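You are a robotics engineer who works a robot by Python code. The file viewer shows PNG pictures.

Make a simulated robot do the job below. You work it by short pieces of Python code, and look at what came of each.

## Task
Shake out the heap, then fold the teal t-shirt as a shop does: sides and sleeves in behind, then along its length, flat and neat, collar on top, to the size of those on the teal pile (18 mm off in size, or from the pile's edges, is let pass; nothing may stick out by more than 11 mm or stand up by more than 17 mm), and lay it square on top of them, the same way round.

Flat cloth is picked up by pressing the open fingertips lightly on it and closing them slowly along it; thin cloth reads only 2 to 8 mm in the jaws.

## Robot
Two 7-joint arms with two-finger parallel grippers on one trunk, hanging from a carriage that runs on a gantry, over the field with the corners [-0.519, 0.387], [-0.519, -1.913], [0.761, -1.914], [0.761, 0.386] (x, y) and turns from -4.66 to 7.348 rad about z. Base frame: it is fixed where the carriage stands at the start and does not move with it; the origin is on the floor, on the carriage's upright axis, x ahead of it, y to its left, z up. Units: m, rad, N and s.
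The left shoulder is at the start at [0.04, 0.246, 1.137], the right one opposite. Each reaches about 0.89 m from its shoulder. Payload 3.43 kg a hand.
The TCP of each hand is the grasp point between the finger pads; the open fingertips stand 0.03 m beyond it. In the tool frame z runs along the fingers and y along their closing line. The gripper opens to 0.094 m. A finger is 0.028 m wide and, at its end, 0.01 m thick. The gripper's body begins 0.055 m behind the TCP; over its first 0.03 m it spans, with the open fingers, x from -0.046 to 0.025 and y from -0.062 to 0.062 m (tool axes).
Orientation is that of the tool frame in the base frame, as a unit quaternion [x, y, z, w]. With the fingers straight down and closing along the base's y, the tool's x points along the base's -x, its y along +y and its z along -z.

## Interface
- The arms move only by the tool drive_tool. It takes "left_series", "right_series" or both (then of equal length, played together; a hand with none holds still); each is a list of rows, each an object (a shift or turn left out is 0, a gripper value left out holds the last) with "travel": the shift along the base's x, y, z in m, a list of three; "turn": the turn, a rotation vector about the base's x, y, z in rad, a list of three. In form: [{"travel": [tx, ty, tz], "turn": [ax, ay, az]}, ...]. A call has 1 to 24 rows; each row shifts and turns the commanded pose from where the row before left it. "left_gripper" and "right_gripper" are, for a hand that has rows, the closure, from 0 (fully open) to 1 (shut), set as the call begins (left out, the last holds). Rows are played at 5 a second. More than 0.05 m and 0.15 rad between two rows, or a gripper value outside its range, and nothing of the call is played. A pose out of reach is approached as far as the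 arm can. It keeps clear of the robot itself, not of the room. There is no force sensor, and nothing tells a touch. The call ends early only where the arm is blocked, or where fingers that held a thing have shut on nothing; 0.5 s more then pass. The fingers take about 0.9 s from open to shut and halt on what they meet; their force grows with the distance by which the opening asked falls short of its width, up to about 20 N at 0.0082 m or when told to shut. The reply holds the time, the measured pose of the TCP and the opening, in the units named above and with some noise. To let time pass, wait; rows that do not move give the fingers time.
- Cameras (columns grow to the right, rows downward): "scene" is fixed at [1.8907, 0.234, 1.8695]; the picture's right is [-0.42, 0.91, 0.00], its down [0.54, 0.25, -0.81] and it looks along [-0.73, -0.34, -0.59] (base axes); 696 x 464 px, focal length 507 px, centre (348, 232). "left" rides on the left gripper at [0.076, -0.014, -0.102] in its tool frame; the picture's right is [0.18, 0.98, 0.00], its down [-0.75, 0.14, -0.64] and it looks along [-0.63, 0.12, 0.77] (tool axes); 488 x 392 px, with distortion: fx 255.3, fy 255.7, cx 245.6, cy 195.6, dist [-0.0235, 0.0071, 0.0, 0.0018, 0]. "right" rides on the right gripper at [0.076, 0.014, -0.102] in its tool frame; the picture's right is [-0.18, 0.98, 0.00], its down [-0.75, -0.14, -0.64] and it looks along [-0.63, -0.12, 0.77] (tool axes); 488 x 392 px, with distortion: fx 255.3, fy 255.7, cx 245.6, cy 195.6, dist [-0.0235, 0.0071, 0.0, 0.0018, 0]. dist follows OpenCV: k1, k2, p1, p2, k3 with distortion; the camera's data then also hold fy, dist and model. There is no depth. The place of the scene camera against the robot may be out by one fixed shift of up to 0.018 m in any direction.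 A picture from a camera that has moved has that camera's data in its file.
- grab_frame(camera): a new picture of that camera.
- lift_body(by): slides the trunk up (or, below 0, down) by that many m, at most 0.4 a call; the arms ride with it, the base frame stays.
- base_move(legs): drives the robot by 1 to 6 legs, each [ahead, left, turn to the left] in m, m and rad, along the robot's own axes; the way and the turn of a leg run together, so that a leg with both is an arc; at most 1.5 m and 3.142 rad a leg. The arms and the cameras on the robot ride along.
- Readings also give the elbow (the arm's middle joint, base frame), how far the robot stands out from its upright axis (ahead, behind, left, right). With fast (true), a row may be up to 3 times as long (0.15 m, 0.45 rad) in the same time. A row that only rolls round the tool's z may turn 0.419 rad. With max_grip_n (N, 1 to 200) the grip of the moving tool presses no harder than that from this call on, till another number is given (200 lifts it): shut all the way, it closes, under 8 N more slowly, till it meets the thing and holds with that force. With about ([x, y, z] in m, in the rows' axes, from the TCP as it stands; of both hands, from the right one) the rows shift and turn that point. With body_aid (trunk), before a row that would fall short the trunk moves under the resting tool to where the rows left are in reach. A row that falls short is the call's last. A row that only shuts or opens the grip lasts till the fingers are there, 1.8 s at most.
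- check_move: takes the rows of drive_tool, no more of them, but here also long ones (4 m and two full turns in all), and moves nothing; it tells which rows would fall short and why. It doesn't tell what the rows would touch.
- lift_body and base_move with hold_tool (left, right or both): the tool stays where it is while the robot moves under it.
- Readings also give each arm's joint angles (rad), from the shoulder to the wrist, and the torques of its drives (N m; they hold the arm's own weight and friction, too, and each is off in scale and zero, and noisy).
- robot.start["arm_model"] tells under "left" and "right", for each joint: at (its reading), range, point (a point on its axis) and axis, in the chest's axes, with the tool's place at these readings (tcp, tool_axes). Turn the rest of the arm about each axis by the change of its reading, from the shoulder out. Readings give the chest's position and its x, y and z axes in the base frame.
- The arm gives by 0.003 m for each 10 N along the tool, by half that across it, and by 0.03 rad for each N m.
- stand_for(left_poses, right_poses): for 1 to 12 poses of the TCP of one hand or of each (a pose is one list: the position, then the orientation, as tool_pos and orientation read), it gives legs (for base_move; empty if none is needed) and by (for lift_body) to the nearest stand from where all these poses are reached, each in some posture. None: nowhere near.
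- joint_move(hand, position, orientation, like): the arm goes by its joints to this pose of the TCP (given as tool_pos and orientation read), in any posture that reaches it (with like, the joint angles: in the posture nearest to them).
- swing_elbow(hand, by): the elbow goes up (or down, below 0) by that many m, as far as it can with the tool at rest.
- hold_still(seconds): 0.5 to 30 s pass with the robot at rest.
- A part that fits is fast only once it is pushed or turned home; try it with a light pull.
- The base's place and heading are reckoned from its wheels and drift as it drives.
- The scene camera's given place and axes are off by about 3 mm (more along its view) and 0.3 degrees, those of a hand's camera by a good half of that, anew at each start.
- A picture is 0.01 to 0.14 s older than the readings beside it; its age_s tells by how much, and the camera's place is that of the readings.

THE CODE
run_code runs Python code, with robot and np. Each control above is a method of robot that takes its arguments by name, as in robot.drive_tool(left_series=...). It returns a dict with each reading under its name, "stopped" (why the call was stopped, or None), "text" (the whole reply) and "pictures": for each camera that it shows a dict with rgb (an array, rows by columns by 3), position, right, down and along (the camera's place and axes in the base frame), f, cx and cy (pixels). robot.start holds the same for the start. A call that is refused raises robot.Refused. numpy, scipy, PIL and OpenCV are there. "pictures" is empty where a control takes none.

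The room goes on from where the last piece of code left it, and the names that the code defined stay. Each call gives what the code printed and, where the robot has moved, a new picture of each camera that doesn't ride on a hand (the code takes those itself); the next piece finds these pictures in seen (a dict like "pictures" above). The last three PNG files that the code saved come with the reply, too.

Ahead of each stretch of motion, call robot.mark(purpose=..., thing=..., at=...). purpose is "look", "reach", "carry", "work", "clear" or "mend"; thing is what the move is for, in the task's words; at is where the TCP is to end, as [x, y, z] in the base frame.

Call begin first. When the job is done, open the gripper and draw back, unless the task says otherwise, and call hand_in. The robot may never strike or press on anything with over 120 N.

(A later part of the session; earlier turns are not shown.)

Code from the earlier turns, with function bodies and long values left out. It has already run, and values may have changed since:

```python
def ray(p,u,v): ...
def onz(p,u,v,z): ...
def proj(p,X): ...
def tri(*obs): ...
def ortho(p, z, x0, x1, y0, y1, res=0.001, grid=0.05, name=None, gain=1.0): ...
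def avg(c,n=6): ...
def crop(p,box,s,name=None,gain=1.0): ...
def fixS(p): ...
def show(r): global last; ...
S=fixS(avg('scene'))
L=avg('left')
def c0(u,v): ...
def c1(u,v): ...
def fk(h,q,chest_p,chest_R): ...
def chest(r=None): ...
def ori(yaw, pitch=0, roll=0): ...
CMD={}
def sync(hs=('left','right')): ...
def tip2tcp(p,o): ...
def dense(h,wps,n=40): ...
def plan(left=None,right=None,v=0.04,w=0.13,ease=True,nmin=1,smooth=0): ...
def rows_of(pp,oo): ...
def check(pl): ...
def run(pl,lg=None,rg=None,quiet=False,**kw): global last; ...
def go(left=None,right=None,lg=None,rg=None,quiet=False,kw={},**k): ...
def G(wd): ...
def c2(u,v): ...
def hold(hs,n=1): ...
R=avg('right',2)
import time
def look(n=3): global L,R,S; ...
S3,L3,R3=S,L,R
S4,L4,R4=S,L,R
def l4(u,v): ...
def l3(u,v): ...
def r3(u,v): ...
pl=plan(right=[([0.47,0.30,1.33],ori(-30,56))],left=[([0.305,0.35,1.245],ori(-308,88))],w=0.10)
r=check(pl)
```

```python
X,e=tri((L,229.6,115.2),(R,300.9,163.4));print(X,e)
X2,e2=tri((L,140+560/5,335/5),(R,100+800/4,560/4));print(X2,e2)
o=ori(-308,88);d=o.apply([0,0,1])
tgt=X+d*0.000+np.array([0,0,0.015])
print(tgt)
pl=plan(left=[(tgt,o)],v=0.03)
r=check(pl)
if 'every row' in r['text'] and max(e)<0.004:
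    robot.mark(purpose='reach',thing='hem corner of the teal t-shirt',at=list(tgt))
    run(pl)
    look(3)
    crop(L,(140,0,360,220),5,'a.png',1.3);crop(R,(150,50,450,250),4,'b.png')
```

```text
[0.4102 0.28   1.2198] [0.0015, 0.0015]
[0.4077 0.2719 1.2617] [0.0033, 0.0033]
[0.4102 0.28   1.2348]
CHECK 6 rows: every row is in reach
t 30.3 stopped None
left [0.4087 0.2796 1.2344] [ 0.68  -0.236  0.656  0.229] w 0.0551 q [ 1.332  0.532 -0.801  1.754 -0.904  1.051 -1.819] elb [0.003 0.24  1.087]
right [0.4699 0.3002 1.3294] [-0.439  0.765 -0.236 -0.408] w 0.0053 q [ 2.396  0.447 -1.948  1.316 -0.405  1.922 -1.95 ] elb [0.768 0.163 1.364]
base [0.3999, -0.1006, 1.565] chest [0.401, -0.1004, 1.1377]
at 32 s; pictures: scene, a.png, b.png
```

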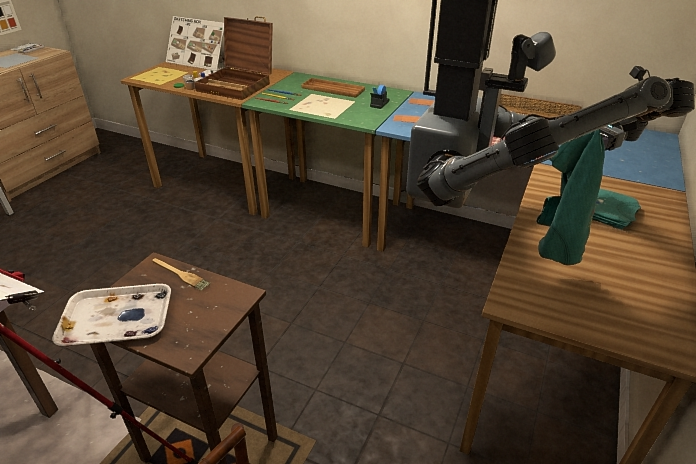

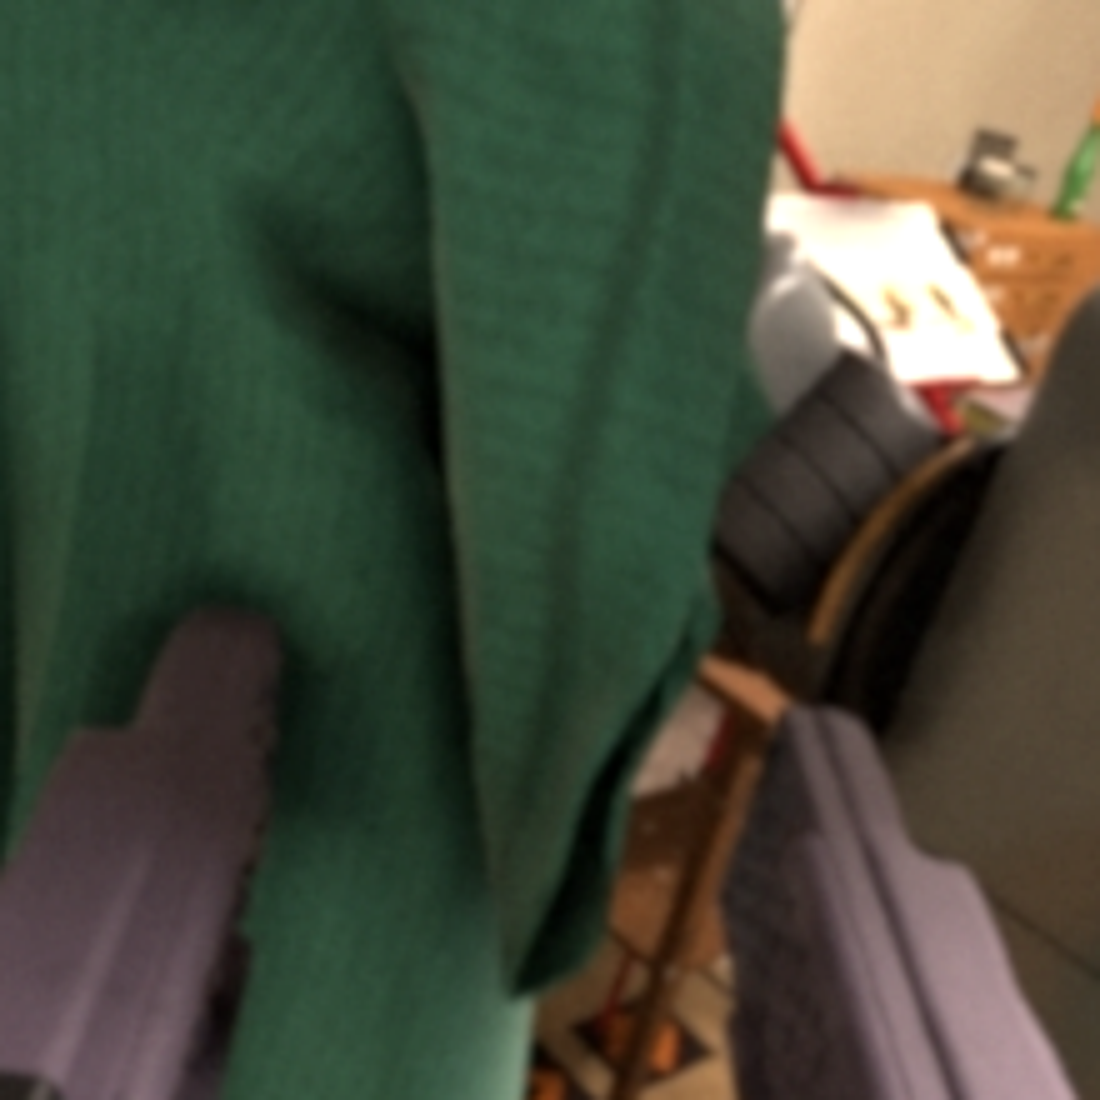

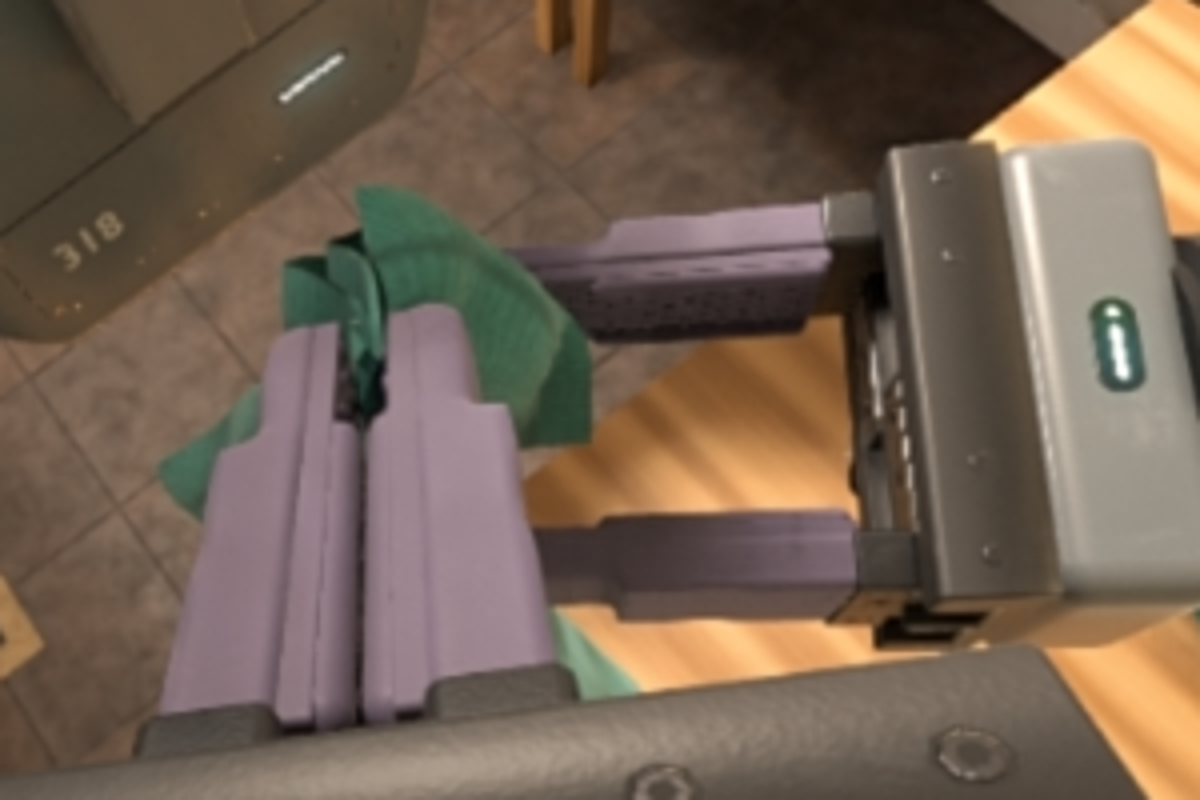

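```python
p,o=CMD['left']
go(left=[(p+o.apply([0,0.003,-0.003]),o)],lg=1.0,nmin=7)
look(3)
crop(L,(140,0,360,220),5,'a.png',1.3);crop(R,(150,50,450,250),4,'b.png')
```

```text
t 35.1 stopped None
left [0.4049 0.2797 1.2344] [ 0.68  -0.235  0.656  0.229] w 0.0027 q [ 1.33   0.541 -0.796  1.758 -0.906  1.056 -1.819] elb [0.    0.239 1.087]
right [0.4699 0.3002 1.3294] [-0.439  0.765 -0.236 -0.408] w 0.0053 q [ 2.396  0.447 -1.948  1.316 -0.405  1.922 -1.95 ] elb [0.768 0.163 1.364]
base [0.3999, -0.1006, 1.565] chest [0.4009, -0.1004, 1.1377]
at 36 s; pictures: scene, a.png, b.png
```

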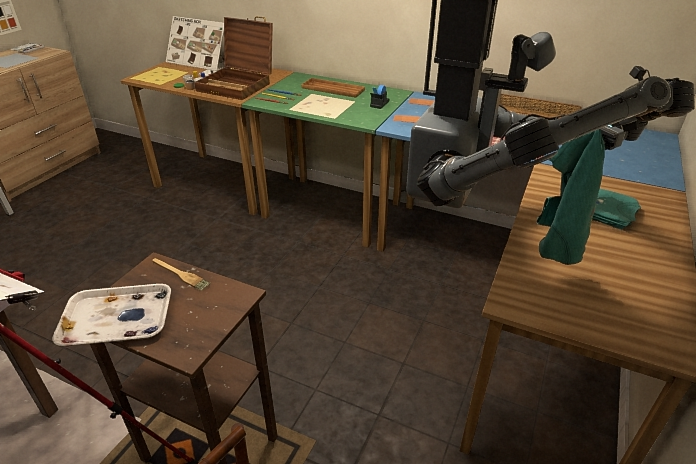

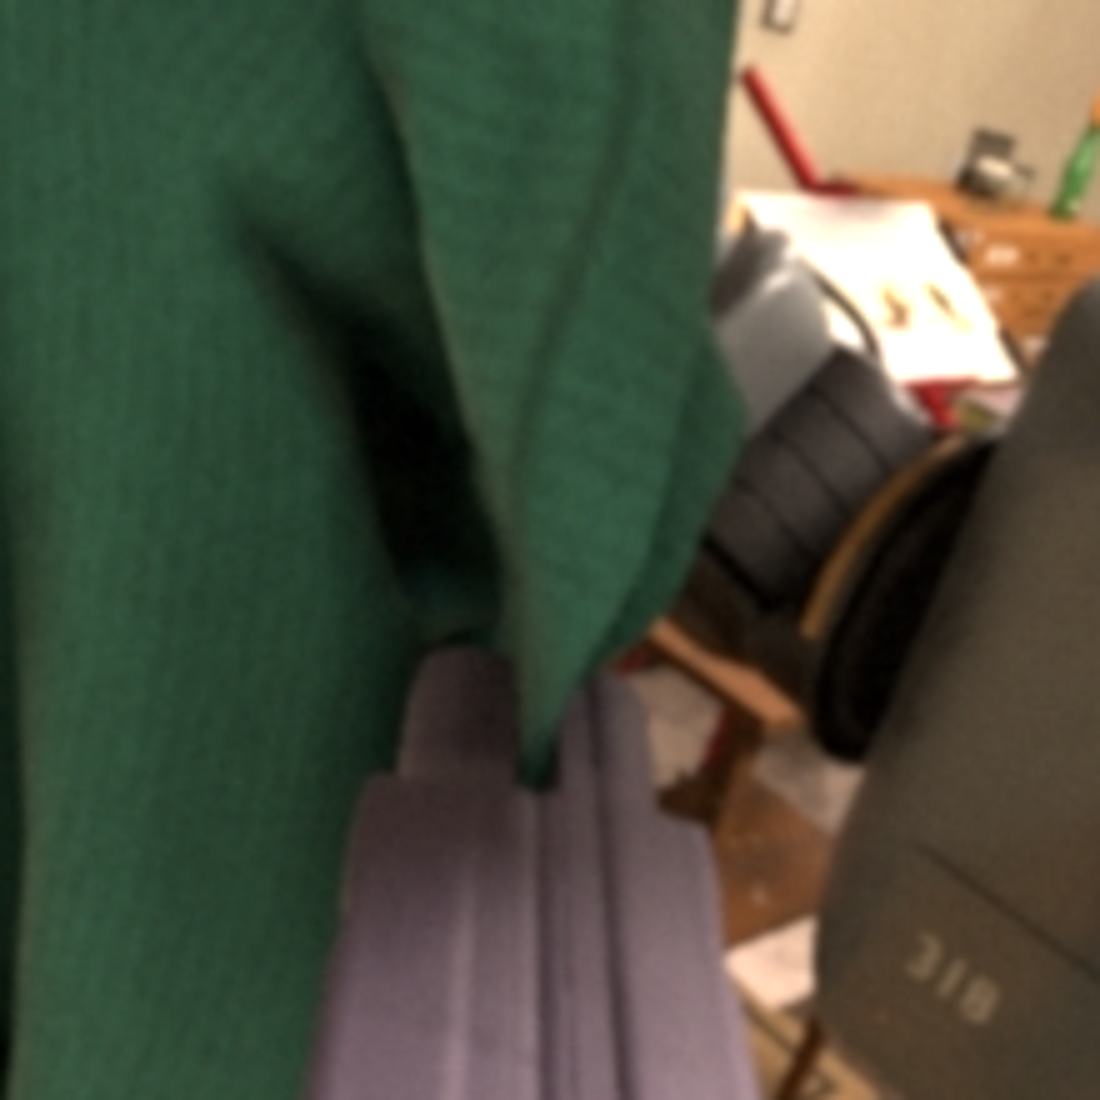

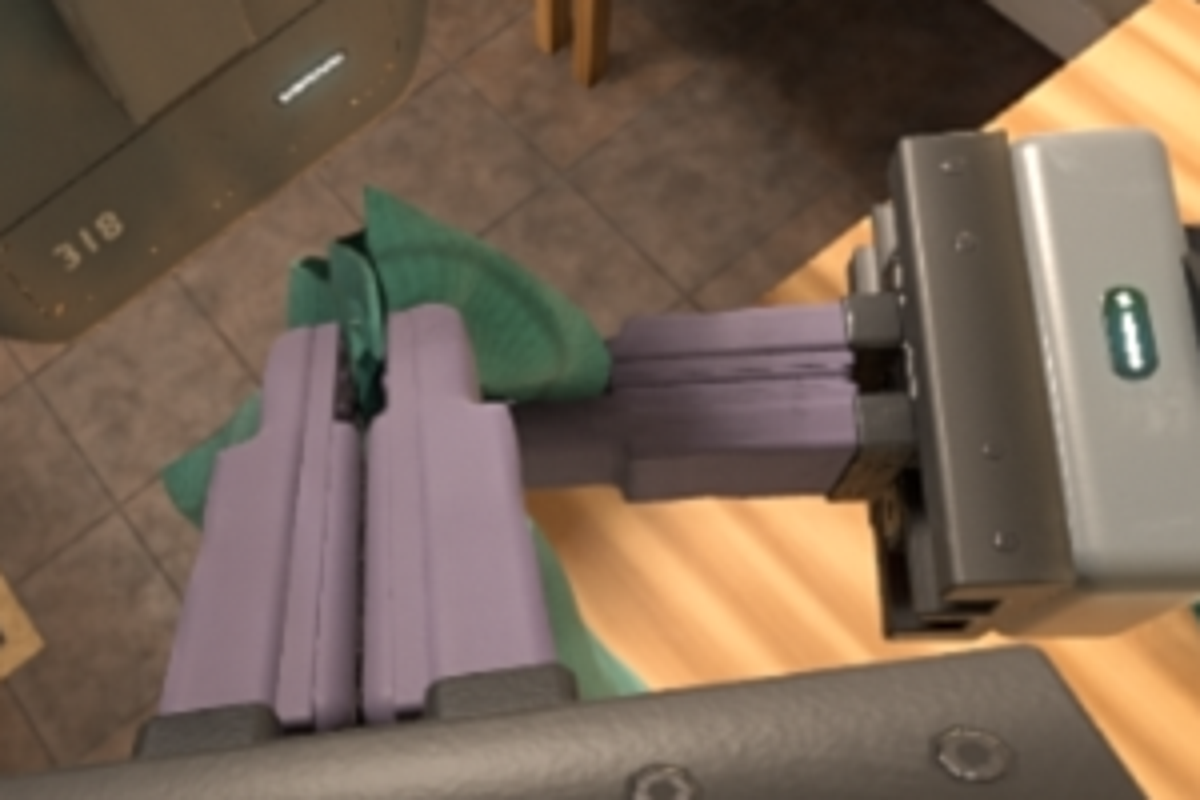

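```python
save=dict(CMD)
p1=plan(left=[([0.37,0.305,1.275],ori(-297,70)),([0.355,0.325,1.335],ori(-285,50))],right=[([0.46,0.303,1.33],ori(-35,56)),([0.452,0.306,1.33],ori(-42,56))],v=0.03,w=0.11)
r1=check(p1)
if 'every row' in r1['text']:
    robot.mark(purpose='work',thing='teal t-shirt: pass it to the left hand',at=[0.355,0.325,1.335])
    run(p1,quiet=True)
    run(hold(['right']),rg=G(0.06),quiet=True)
    p2=plan(left=[([0.335,0.335,1.38],ori(-278,45)),([0.31,0.35,1.43],ori(-270,40))],right=[([0.54,0.33,1.34],ori(-65,65)),([0.58,0.25,1.17],ori(-110,88))],v=0.04,w=0.12)
    r2=check(p2)
    if 'every row' in r2['text']:
        robot.mark(purpose='reach',thing='other hem corner of the teal t-shirt',at=[0.58,0.25,1.17])
        run(p2);time.sleep(2)
        look(4)
        crop(S,(540,20,696,280),4,'a.png',1.5);crop(R,(60,0,430,260),3.4,'b.png');crop(L,(60,0,430,260),3,'c.png',1.3)
```

```text
CHECK 9 rows: every row is in reach
CHECK 12 rows: right hand would fall short: row 12 (row 12: joint 4 at its end (1 is at the shoulder); short by 0.003 m and 0.017 rad; another posture of the arm reaches the last pose; with body_aid the robot looks for a place from which the rows are in reach)
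at 40 s; pictures: scene
```

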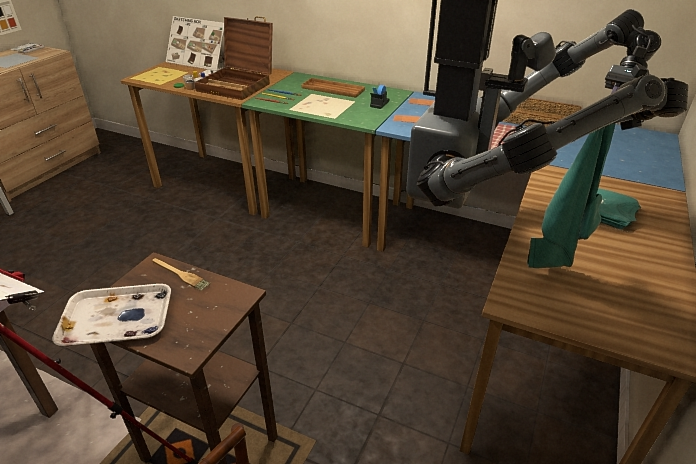

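```python
p2=plan(left=[([0.335,0.335,1.38],ori(-278,45)),([0.31,0.35,1.43],ori(-270,40))],right=[([0.54,0.33,1.33],ori(-65,65)),([0.58,0.29,1.17],ori(-100,88))],v=0.04,w=0.12)
r2=check(p2)
if 'every row' in r2['text']:
    robot.mark(purpose='reach',thing='other hem corner of the teal t-shirt',at=[0.58,0.29,1.17])
    run(p2);time.sleep(2)
    look(4)
    crop(S,(540,20,696,280),4,'a.png',1.5);crop(R,(60,0,430,260),3.4,'b.png');crop(L,(60,0,430,260),3,'c.png',1.3)
```

```text
CHECK 11 rows: every row is in reach
t 46.6 stopped None
left [0.3079 0.3503 1.4298] [0.939 0.001 0.344 0.002] w 0.0027 q [ 2.777  0.307 -2.192  1.061 -1.131  1.583 -1.925] elb [0.077 0.075 1.44 ]
right [0.5806 0.2907 1.1699] [ 0.064  0.716  0.06  -0.693] w 0.0597 q [ 1.52   1.569 -1.381  2.304 -0.073  0.667 -1.475] elb [ 0.986 -0.03   1.142]
base [0.3999, -0.1006, 1.565] chest [0.4009, -0.1003, 1.1373]
at 48 s; pictures: scene, a.png, b.png, c.png
```

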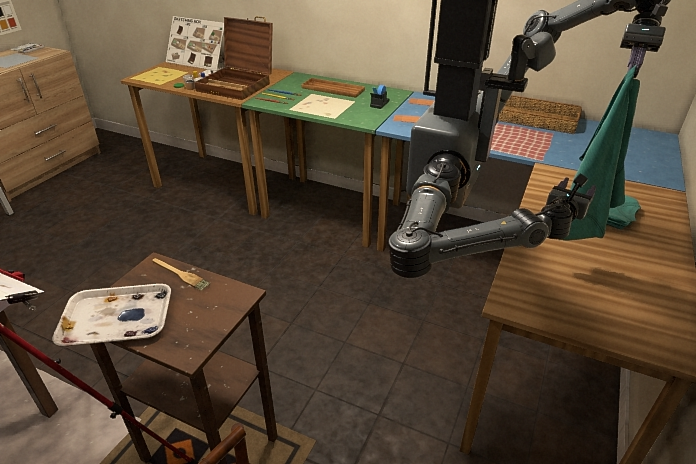

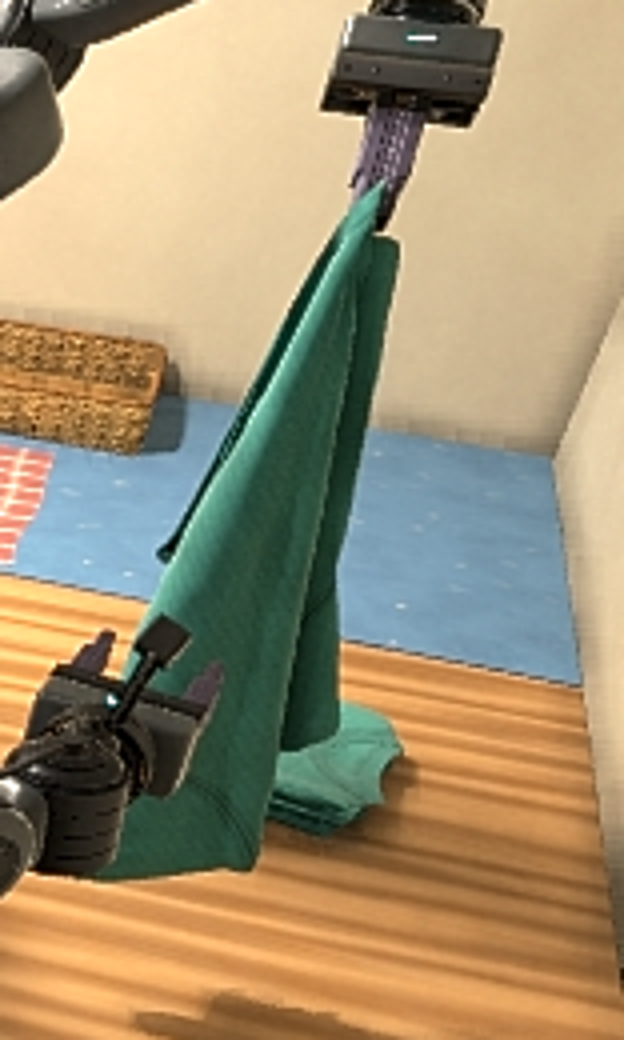

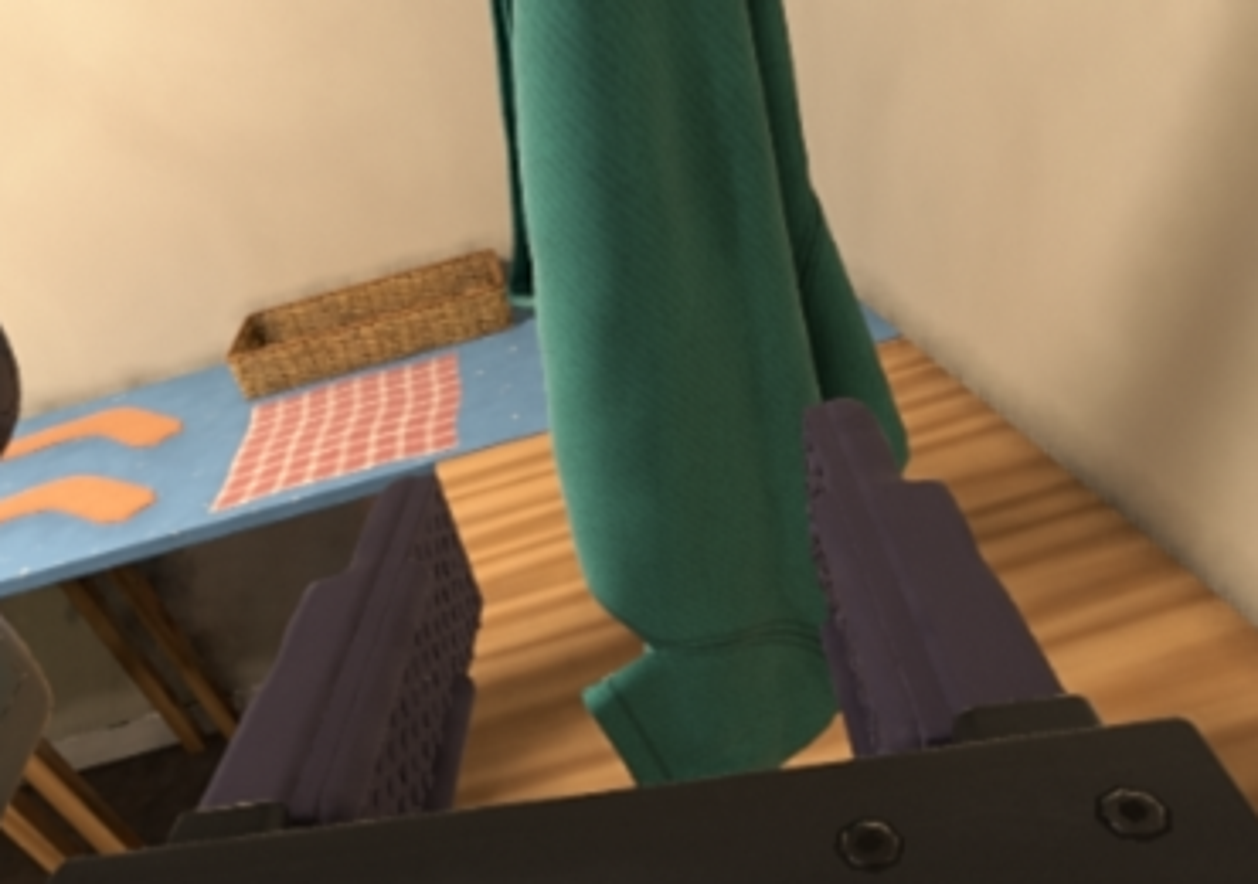

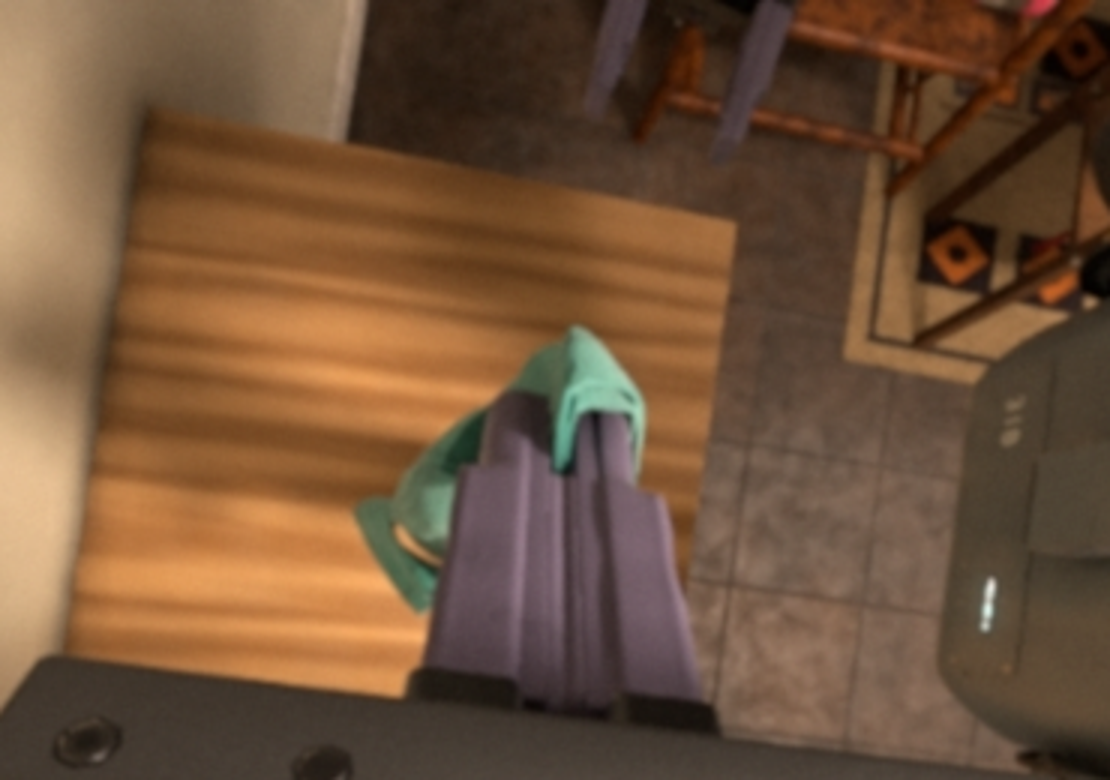

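```python
S6,L6,R6=S,L,R
print(tri((S,580.4,158.4),(R,210.2,87.8)))
print('hem up',tri((S,540+250/4,20+385/4),(R,60+493/3.4,1)))
print('sleeve low', tri((S,540+250/4,20+868/4),(R,60+835/3.4,715/3.4)))
crop(S,(565,55,650,190),8,'a.png',1.8);crop(R,(190,0,260,110),9,'b.png',1.6)
```

```text
(array([0.3127, 0.2854, 1.137 ]), [0.0029, 0.0029])
hem up (array([0.1643, 0.3148, 1.2237]), [0.0054, 0.0054])
sleeve low (array([0.3525, 0.4072, 0.8961]), [0.0129, 0.0129])
at 48 s; pictures: a.png, b.png
```

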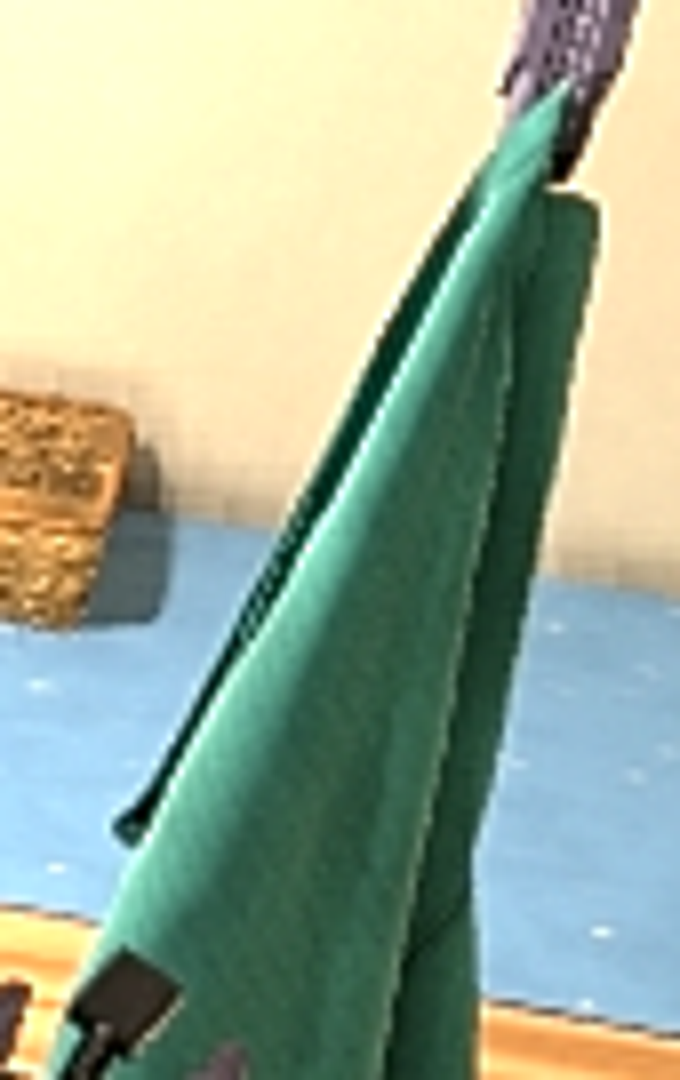

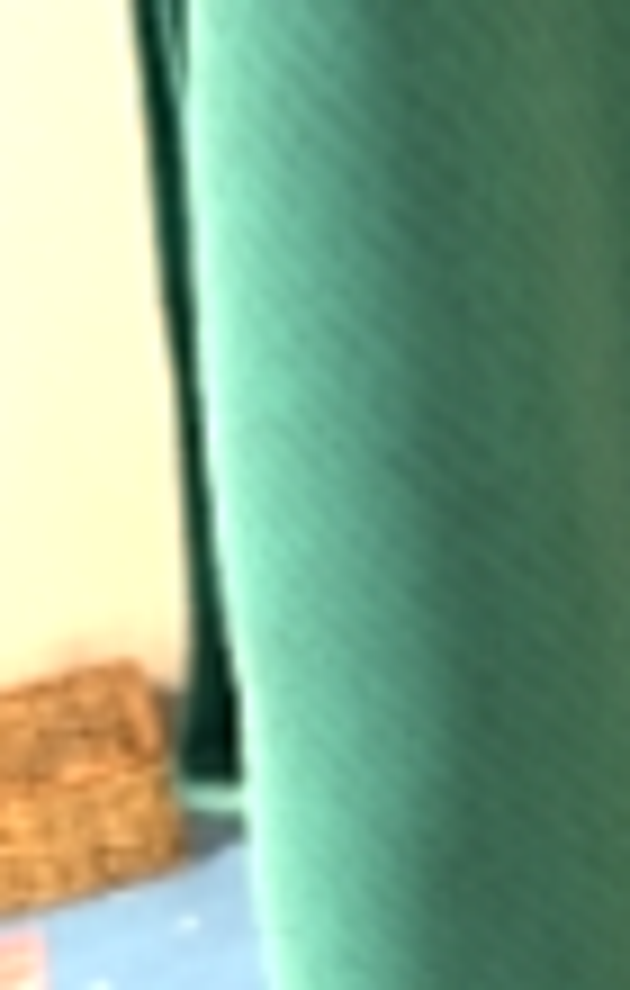

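```python
pl=plan(left=[([0.31,0.37,1.43],ori(-190,40))],right=[([0.54,0.31,1.15],ori(-95,88))],w=0.12)
r=check(pl)
if 'every row' in r['text']:
    robot.mark(purpose='reach',thing='other hem corner of the teal t-shirt',at=[0.54,0.31,1.15])
    run(pl);time.sleep(2.5)
    look(4);S7,L7,R7=S,L,R
    crop(S,(540,20,696,280),4,'a.png',1.5);crop(R,(60,0,430,260),3.4,'b.png',1.2);crop(L,(60,0,430,260),3,'c.png',1.3)
```

```text
CHECK 13 rows: every row is in reach
t 50.9 stopped None
left [0.3082 0.3703 1.4301] [ 0.721  0.603  0.263 -0.219] w 0.0027 q [ 2.922  0.232 -2.035  1.286 -1.379  0.756 -0.698] elb [0.104 0.027 1.462]
right [0.5409 0.3103 1.1494] [ 0.034  0.717  0.03  -0.695] w 0.0597 q [ 1.485  1.398 -1.407  2.234 -0.082  0.648 -1.545] elb [0.976 0.028 1.135]
base [0.4, -0.1006, 1.565] chest [0.4011, -0.1005, 1.1374]
at 52 s; pictures: scene, a.png, b.png, c.png
```

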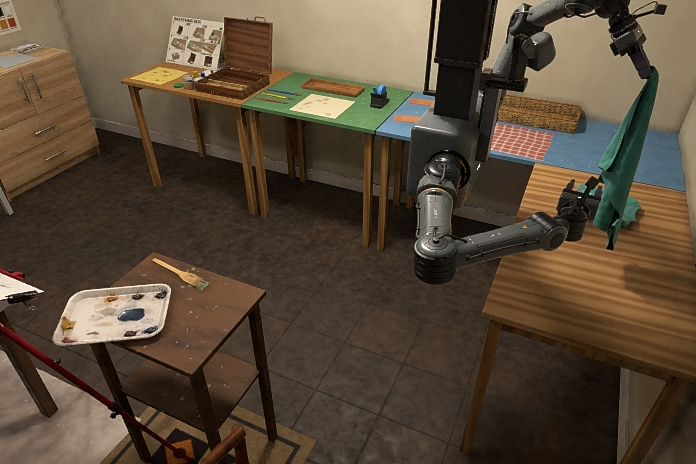

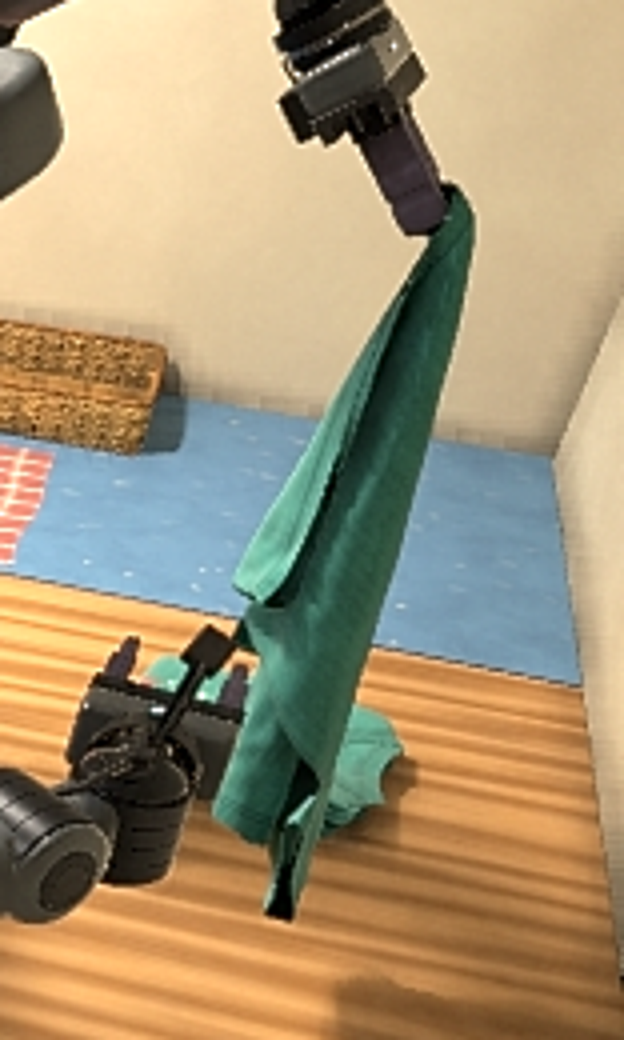

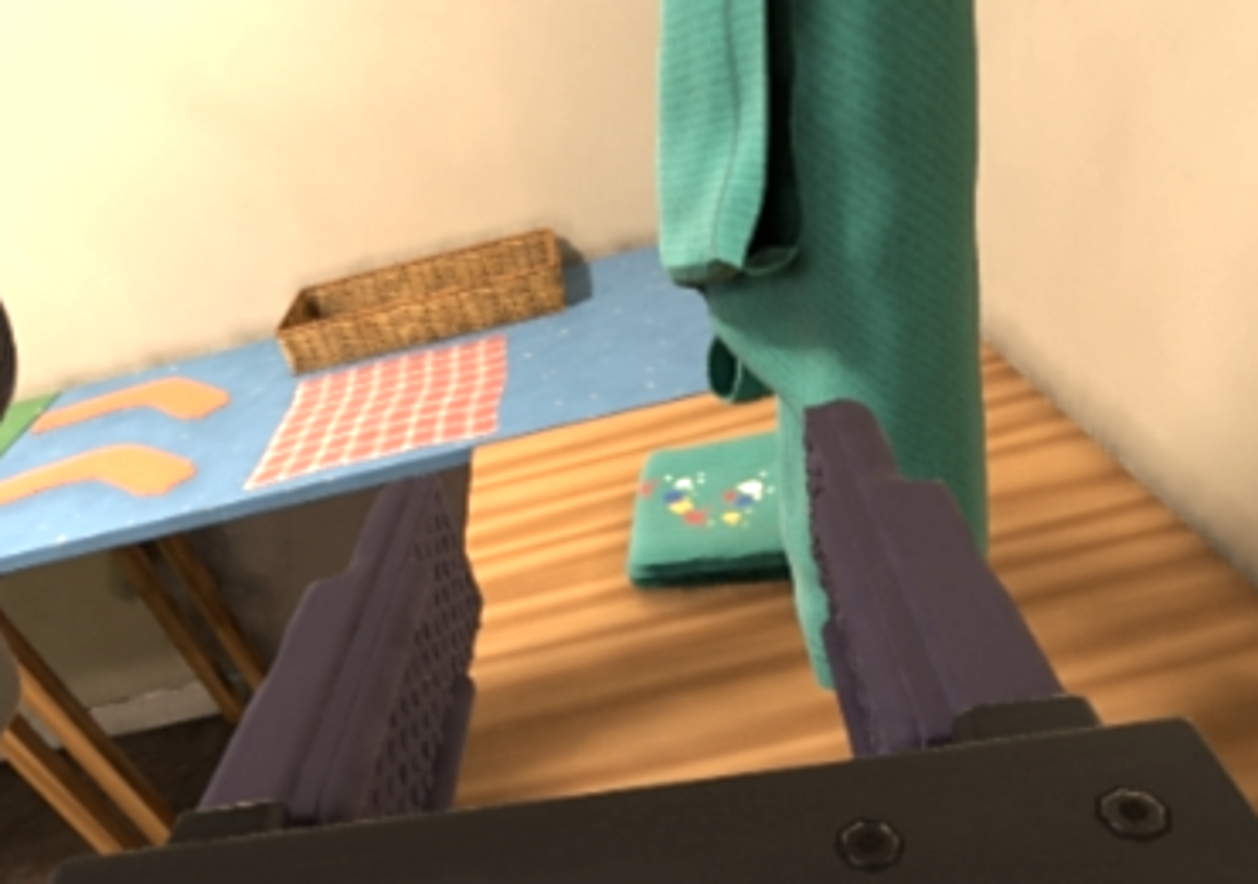

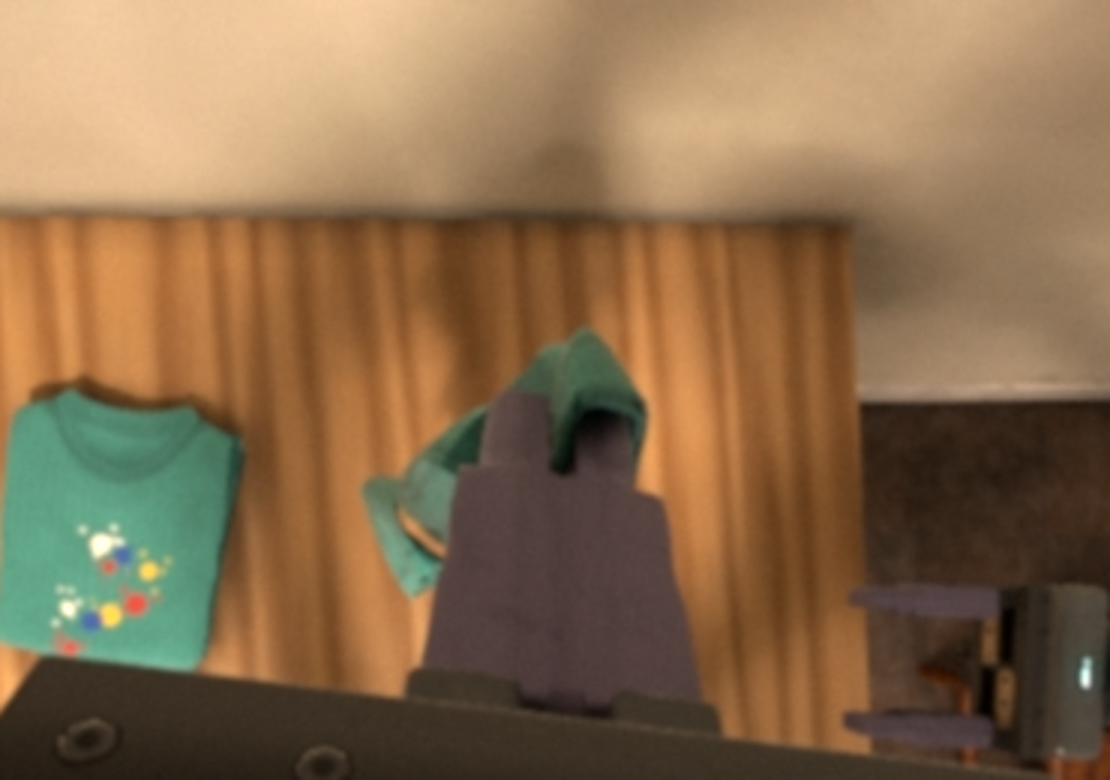

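```python
def moved(p,pa,oa,pb,ob):
    Rm=(ob*oa.inv()).as_matrix();q=dict(p)
    q['position']=np.array(pb)+Rm@(p['position']-np.array(pa))
    for k in('right','down','along'):q[k]=Rm@p[k]
    return q
R6m=moved(R6,[0.3079,0.3503,1.4298],ori(-270,40),[0.3082,0.3703,1.4301],ori(-190,40))
S6m=moved(S6,[0.3079,0.3503,1.4298],ori(-270,40),[0.3082,0.3703,1.4301],ori(-190,40))
for nm,(u,v) in dict(seam=(745,268),right=(797,252),left=(668,275)).items():
    print(nm,tri((R7,60+u/3.4,v/3.4),(R6m,210.2,87.8)),tri((R7,60+u/3.4,v/3.4),(S6m,580.4,158.4)))
print(tri((R7,60+745/3.4,268/3.4),(S7,540+265/4,20+603/4)),tri((R7,60+668/3.4,275/3.4),(S7,540+233/4,20+583/4)))
crop(R7,(235,20,325,130),9,'a.png',1.3);crop(S7,(585,120,645,200),12,'b.png',1.8)
ortho(L7,0.8135,-0.2,0.15,0.25,0.6,res=0.0005,name='c.png',gain=1.2)
```

```text
seam (array([0.3746, 0.3605, 1.1377]), [0.0022, 0.0022]) (array([0.3694, 0.361 , 1.1375]), [0.0007, 0.0007])
right (array([0.3773, 0.3753, 1.141 ]), [0.001, 0.001]) (array([0.3731, 0.3753, 1.1421]), [0.0015, 0.0015])
left (array([0.37  , 0.339 , 1.1351]), [0.0063, 0.0063]) (array([0.3636, 0.3403, 1.1333]), [0.0063, 0.0063])
(array([0.3445, 0.3654, 1.1297]), [0.0007, 0.0007]) (array([0.3016, 0.3433, 1.1197]), [0.0005, 0.0005])
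at 52 s; pictures: a.png, b.png, c.png
```

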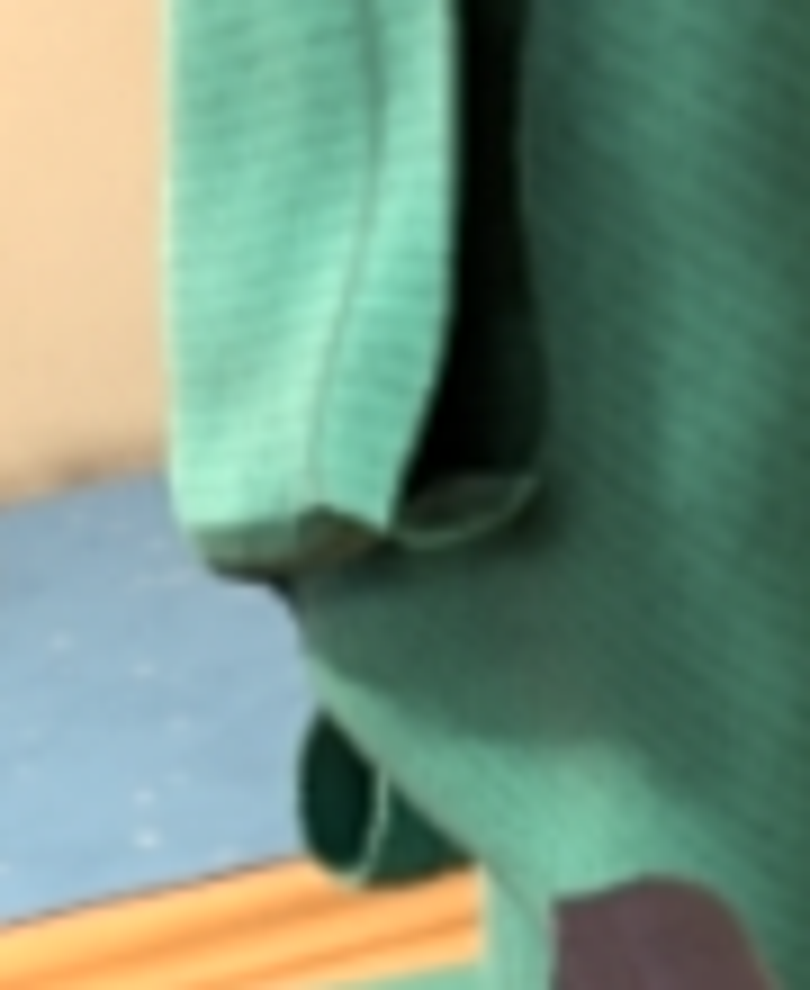

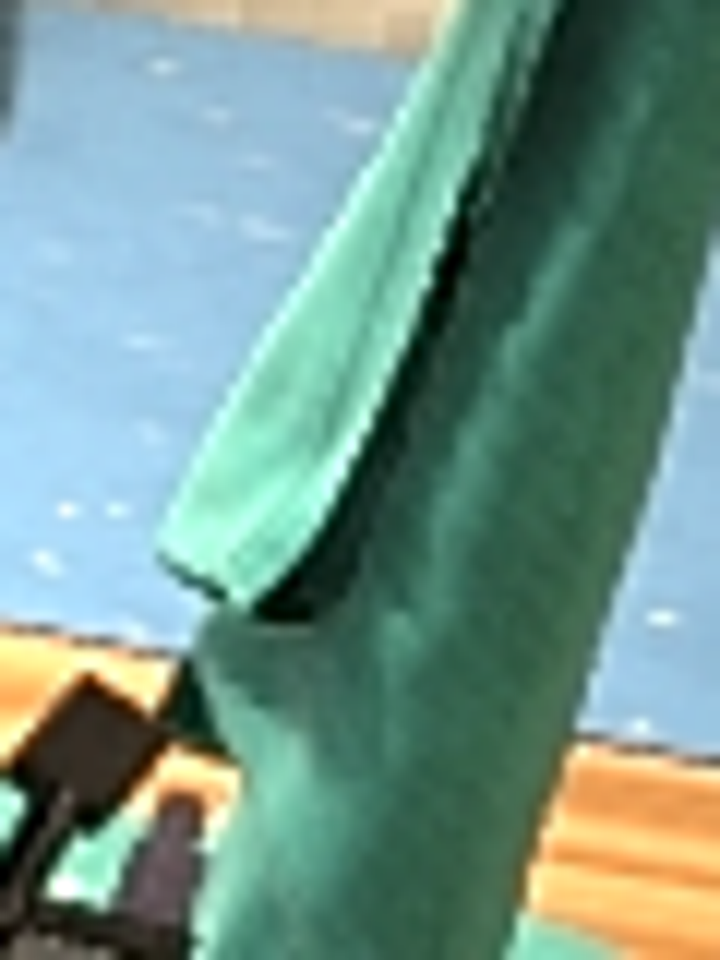

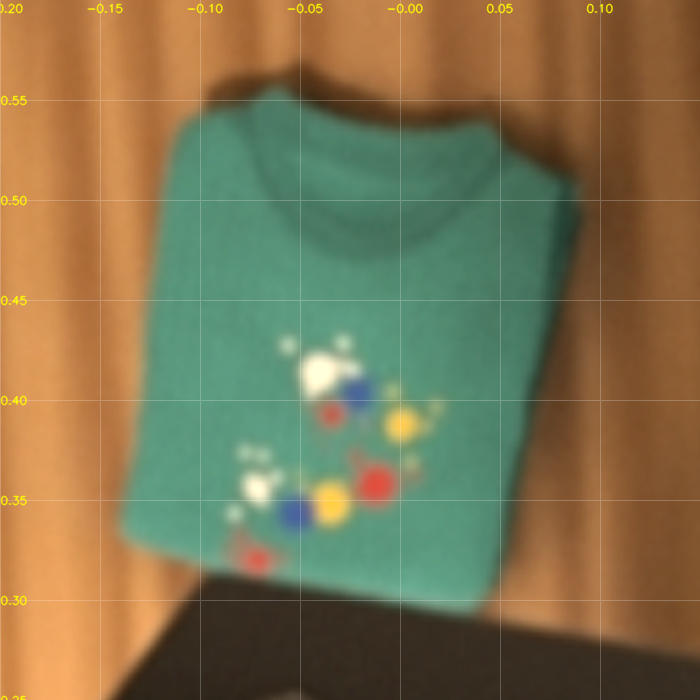

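```python
o=ori(-80,88);d=o.apply([0,0,1])
C=np.array([0.373,0.367,1.150])
pl=plan(right=[(C-0.06*d,o)],v=0.035)
r=check(pl)
if 'every row' in r['text']:
    robot.mark(purpose='reach',thing='other hem corner of the teal t-shirt',at=list(C))
    run(pl,rg=G(0.042))
    look(4);S8,L8,R8=S,L,R
    crop(R,(160,0,340,200),5,'a.png',1.2);crop(L,(230,100,410,240),5,'b.png',1.3)
```

```text
CHECK 5 rows: every row is in reach
t 53.8 stopped None
left [0.3082 0.3707 1.43  ] [ 0.721  0.603  0.263 -0.219] w 0.0027 q [ 2.92   0.234 -2.035  1.29  -1.377  0.754 -0.698] elb [0.104 0.028 1.463]
right [0.4321 0.3782 1.1515] [-0.063  0.718 -0.062 -0.691] w 0.0417 q [ 1.536  0.894 -1.445  1.841 -0.15   0.803 -1.599] elb [0.892 0.175 1.134]
base [0.4, -0.1006, 1.565] chest [0.401, -0.1003, 1.1379]
at 54 s; pictures: scene, a.png, b.png
```

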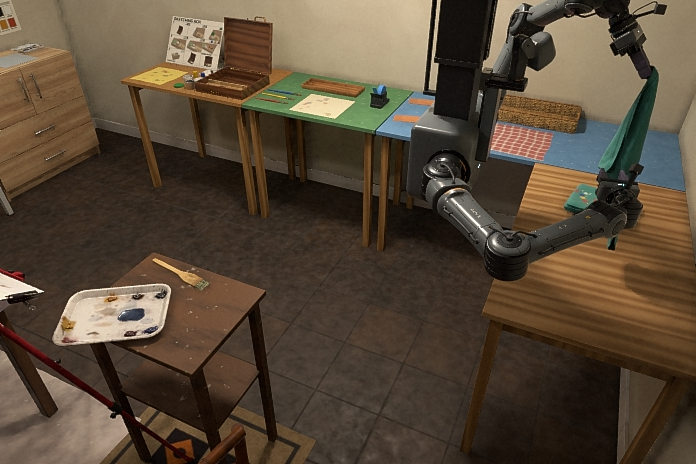

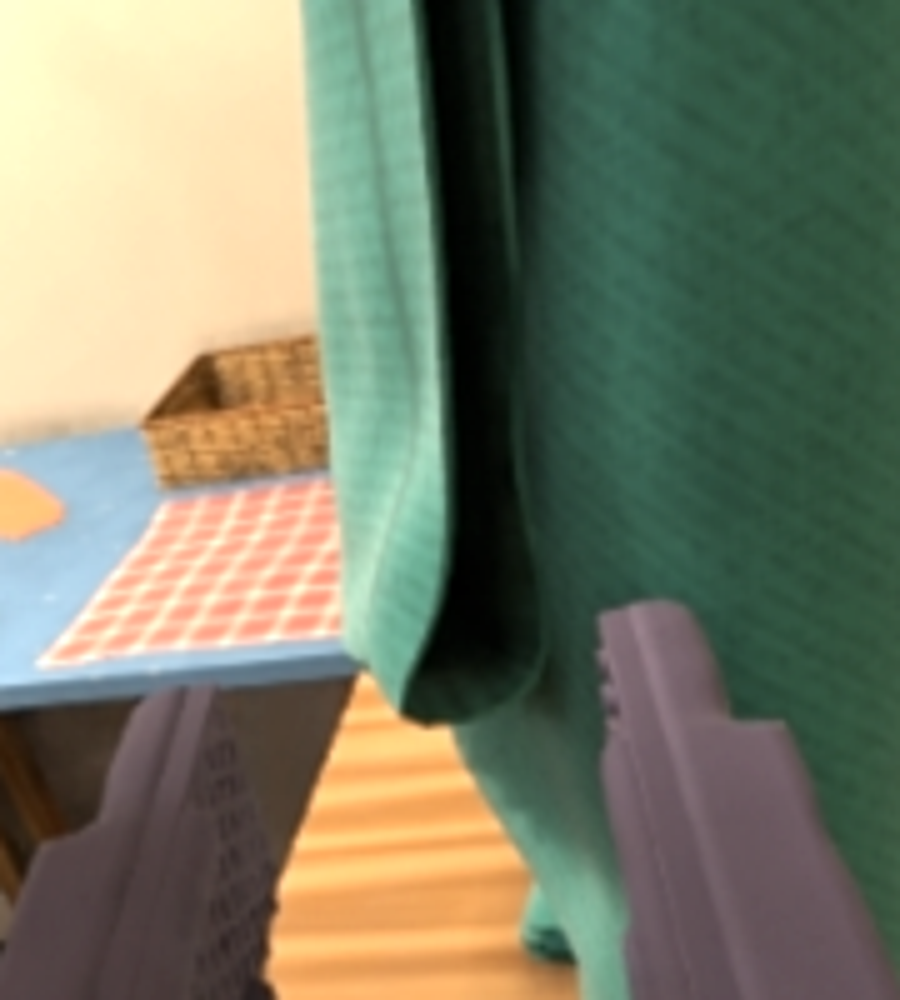

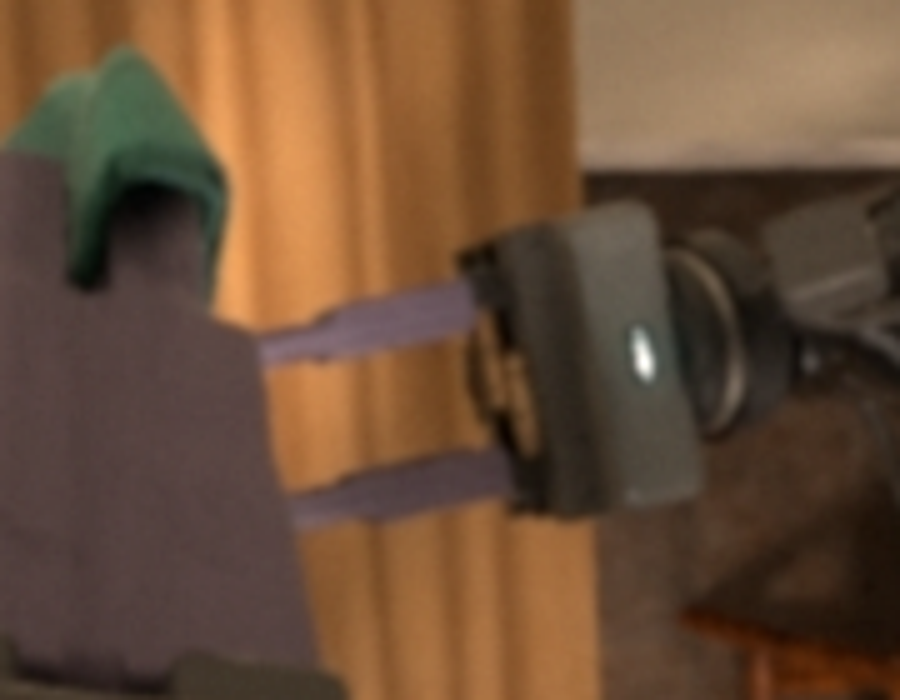

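```python
def r8(u,v):return (R8,160+u/5-0.4,v/5-0.4)
def r7(u,v):return (R7,235+u/9-0.44,20+v/9-0.44)
A,e=tri(r8(402,712),r7(390,530));print(A,e)
B,e=tri(r8(543,660),r7(535,480));print(B,e)
print(tri(r8(402,712),r7(390,530),(R6m,210.2,87.8)))
print(tri(r8(345,645),r7(180,525)))
```

```text
[0.3682 0.3603 1.1373] [0.0012, 0.0012]
[0.3546 0.38   1.1355] [0.0004, 0.0004]
(array([0.3737, 0.3608, 1.1382]), [0.0017, 0.0027, 0.003])
(array([0.3286, 0.3401, 1.1297]), [0.0025, 0.0025])
at 54 s; pictures: none, as the robot has not moved
```

```python
o=ori(-74,88)
go(right=[([0.366,0.3675,1.148],o)],v=0.025)
look(3)
crop(R,(160,40,340,240),5,'a.png',1.3)
```

```text
t 55.4 stopped None
left [0.3082 0.3706 1.43  ] [ 0.721  0.603  0.263 -0.219] w 0.0027 q [ 2.92   0.234 -2.035  1.29  -1.377  0.754 -0.698] elb [0.104 0.028 1.463]
right [0.3661 0.3686 1.1469] [-0.1    0.713 -0.098 -0.687] w 0.0417 q [ 1.536  0.712 -1.454  1.766 -0.159  0.798 -1.618] elb [0.845 0.216 1.132]
base [0.4, -0.1006, 1.565] chest [0.4011, -0.1004, 1.1379]
at 58 s; pictures: scene, a.png
```

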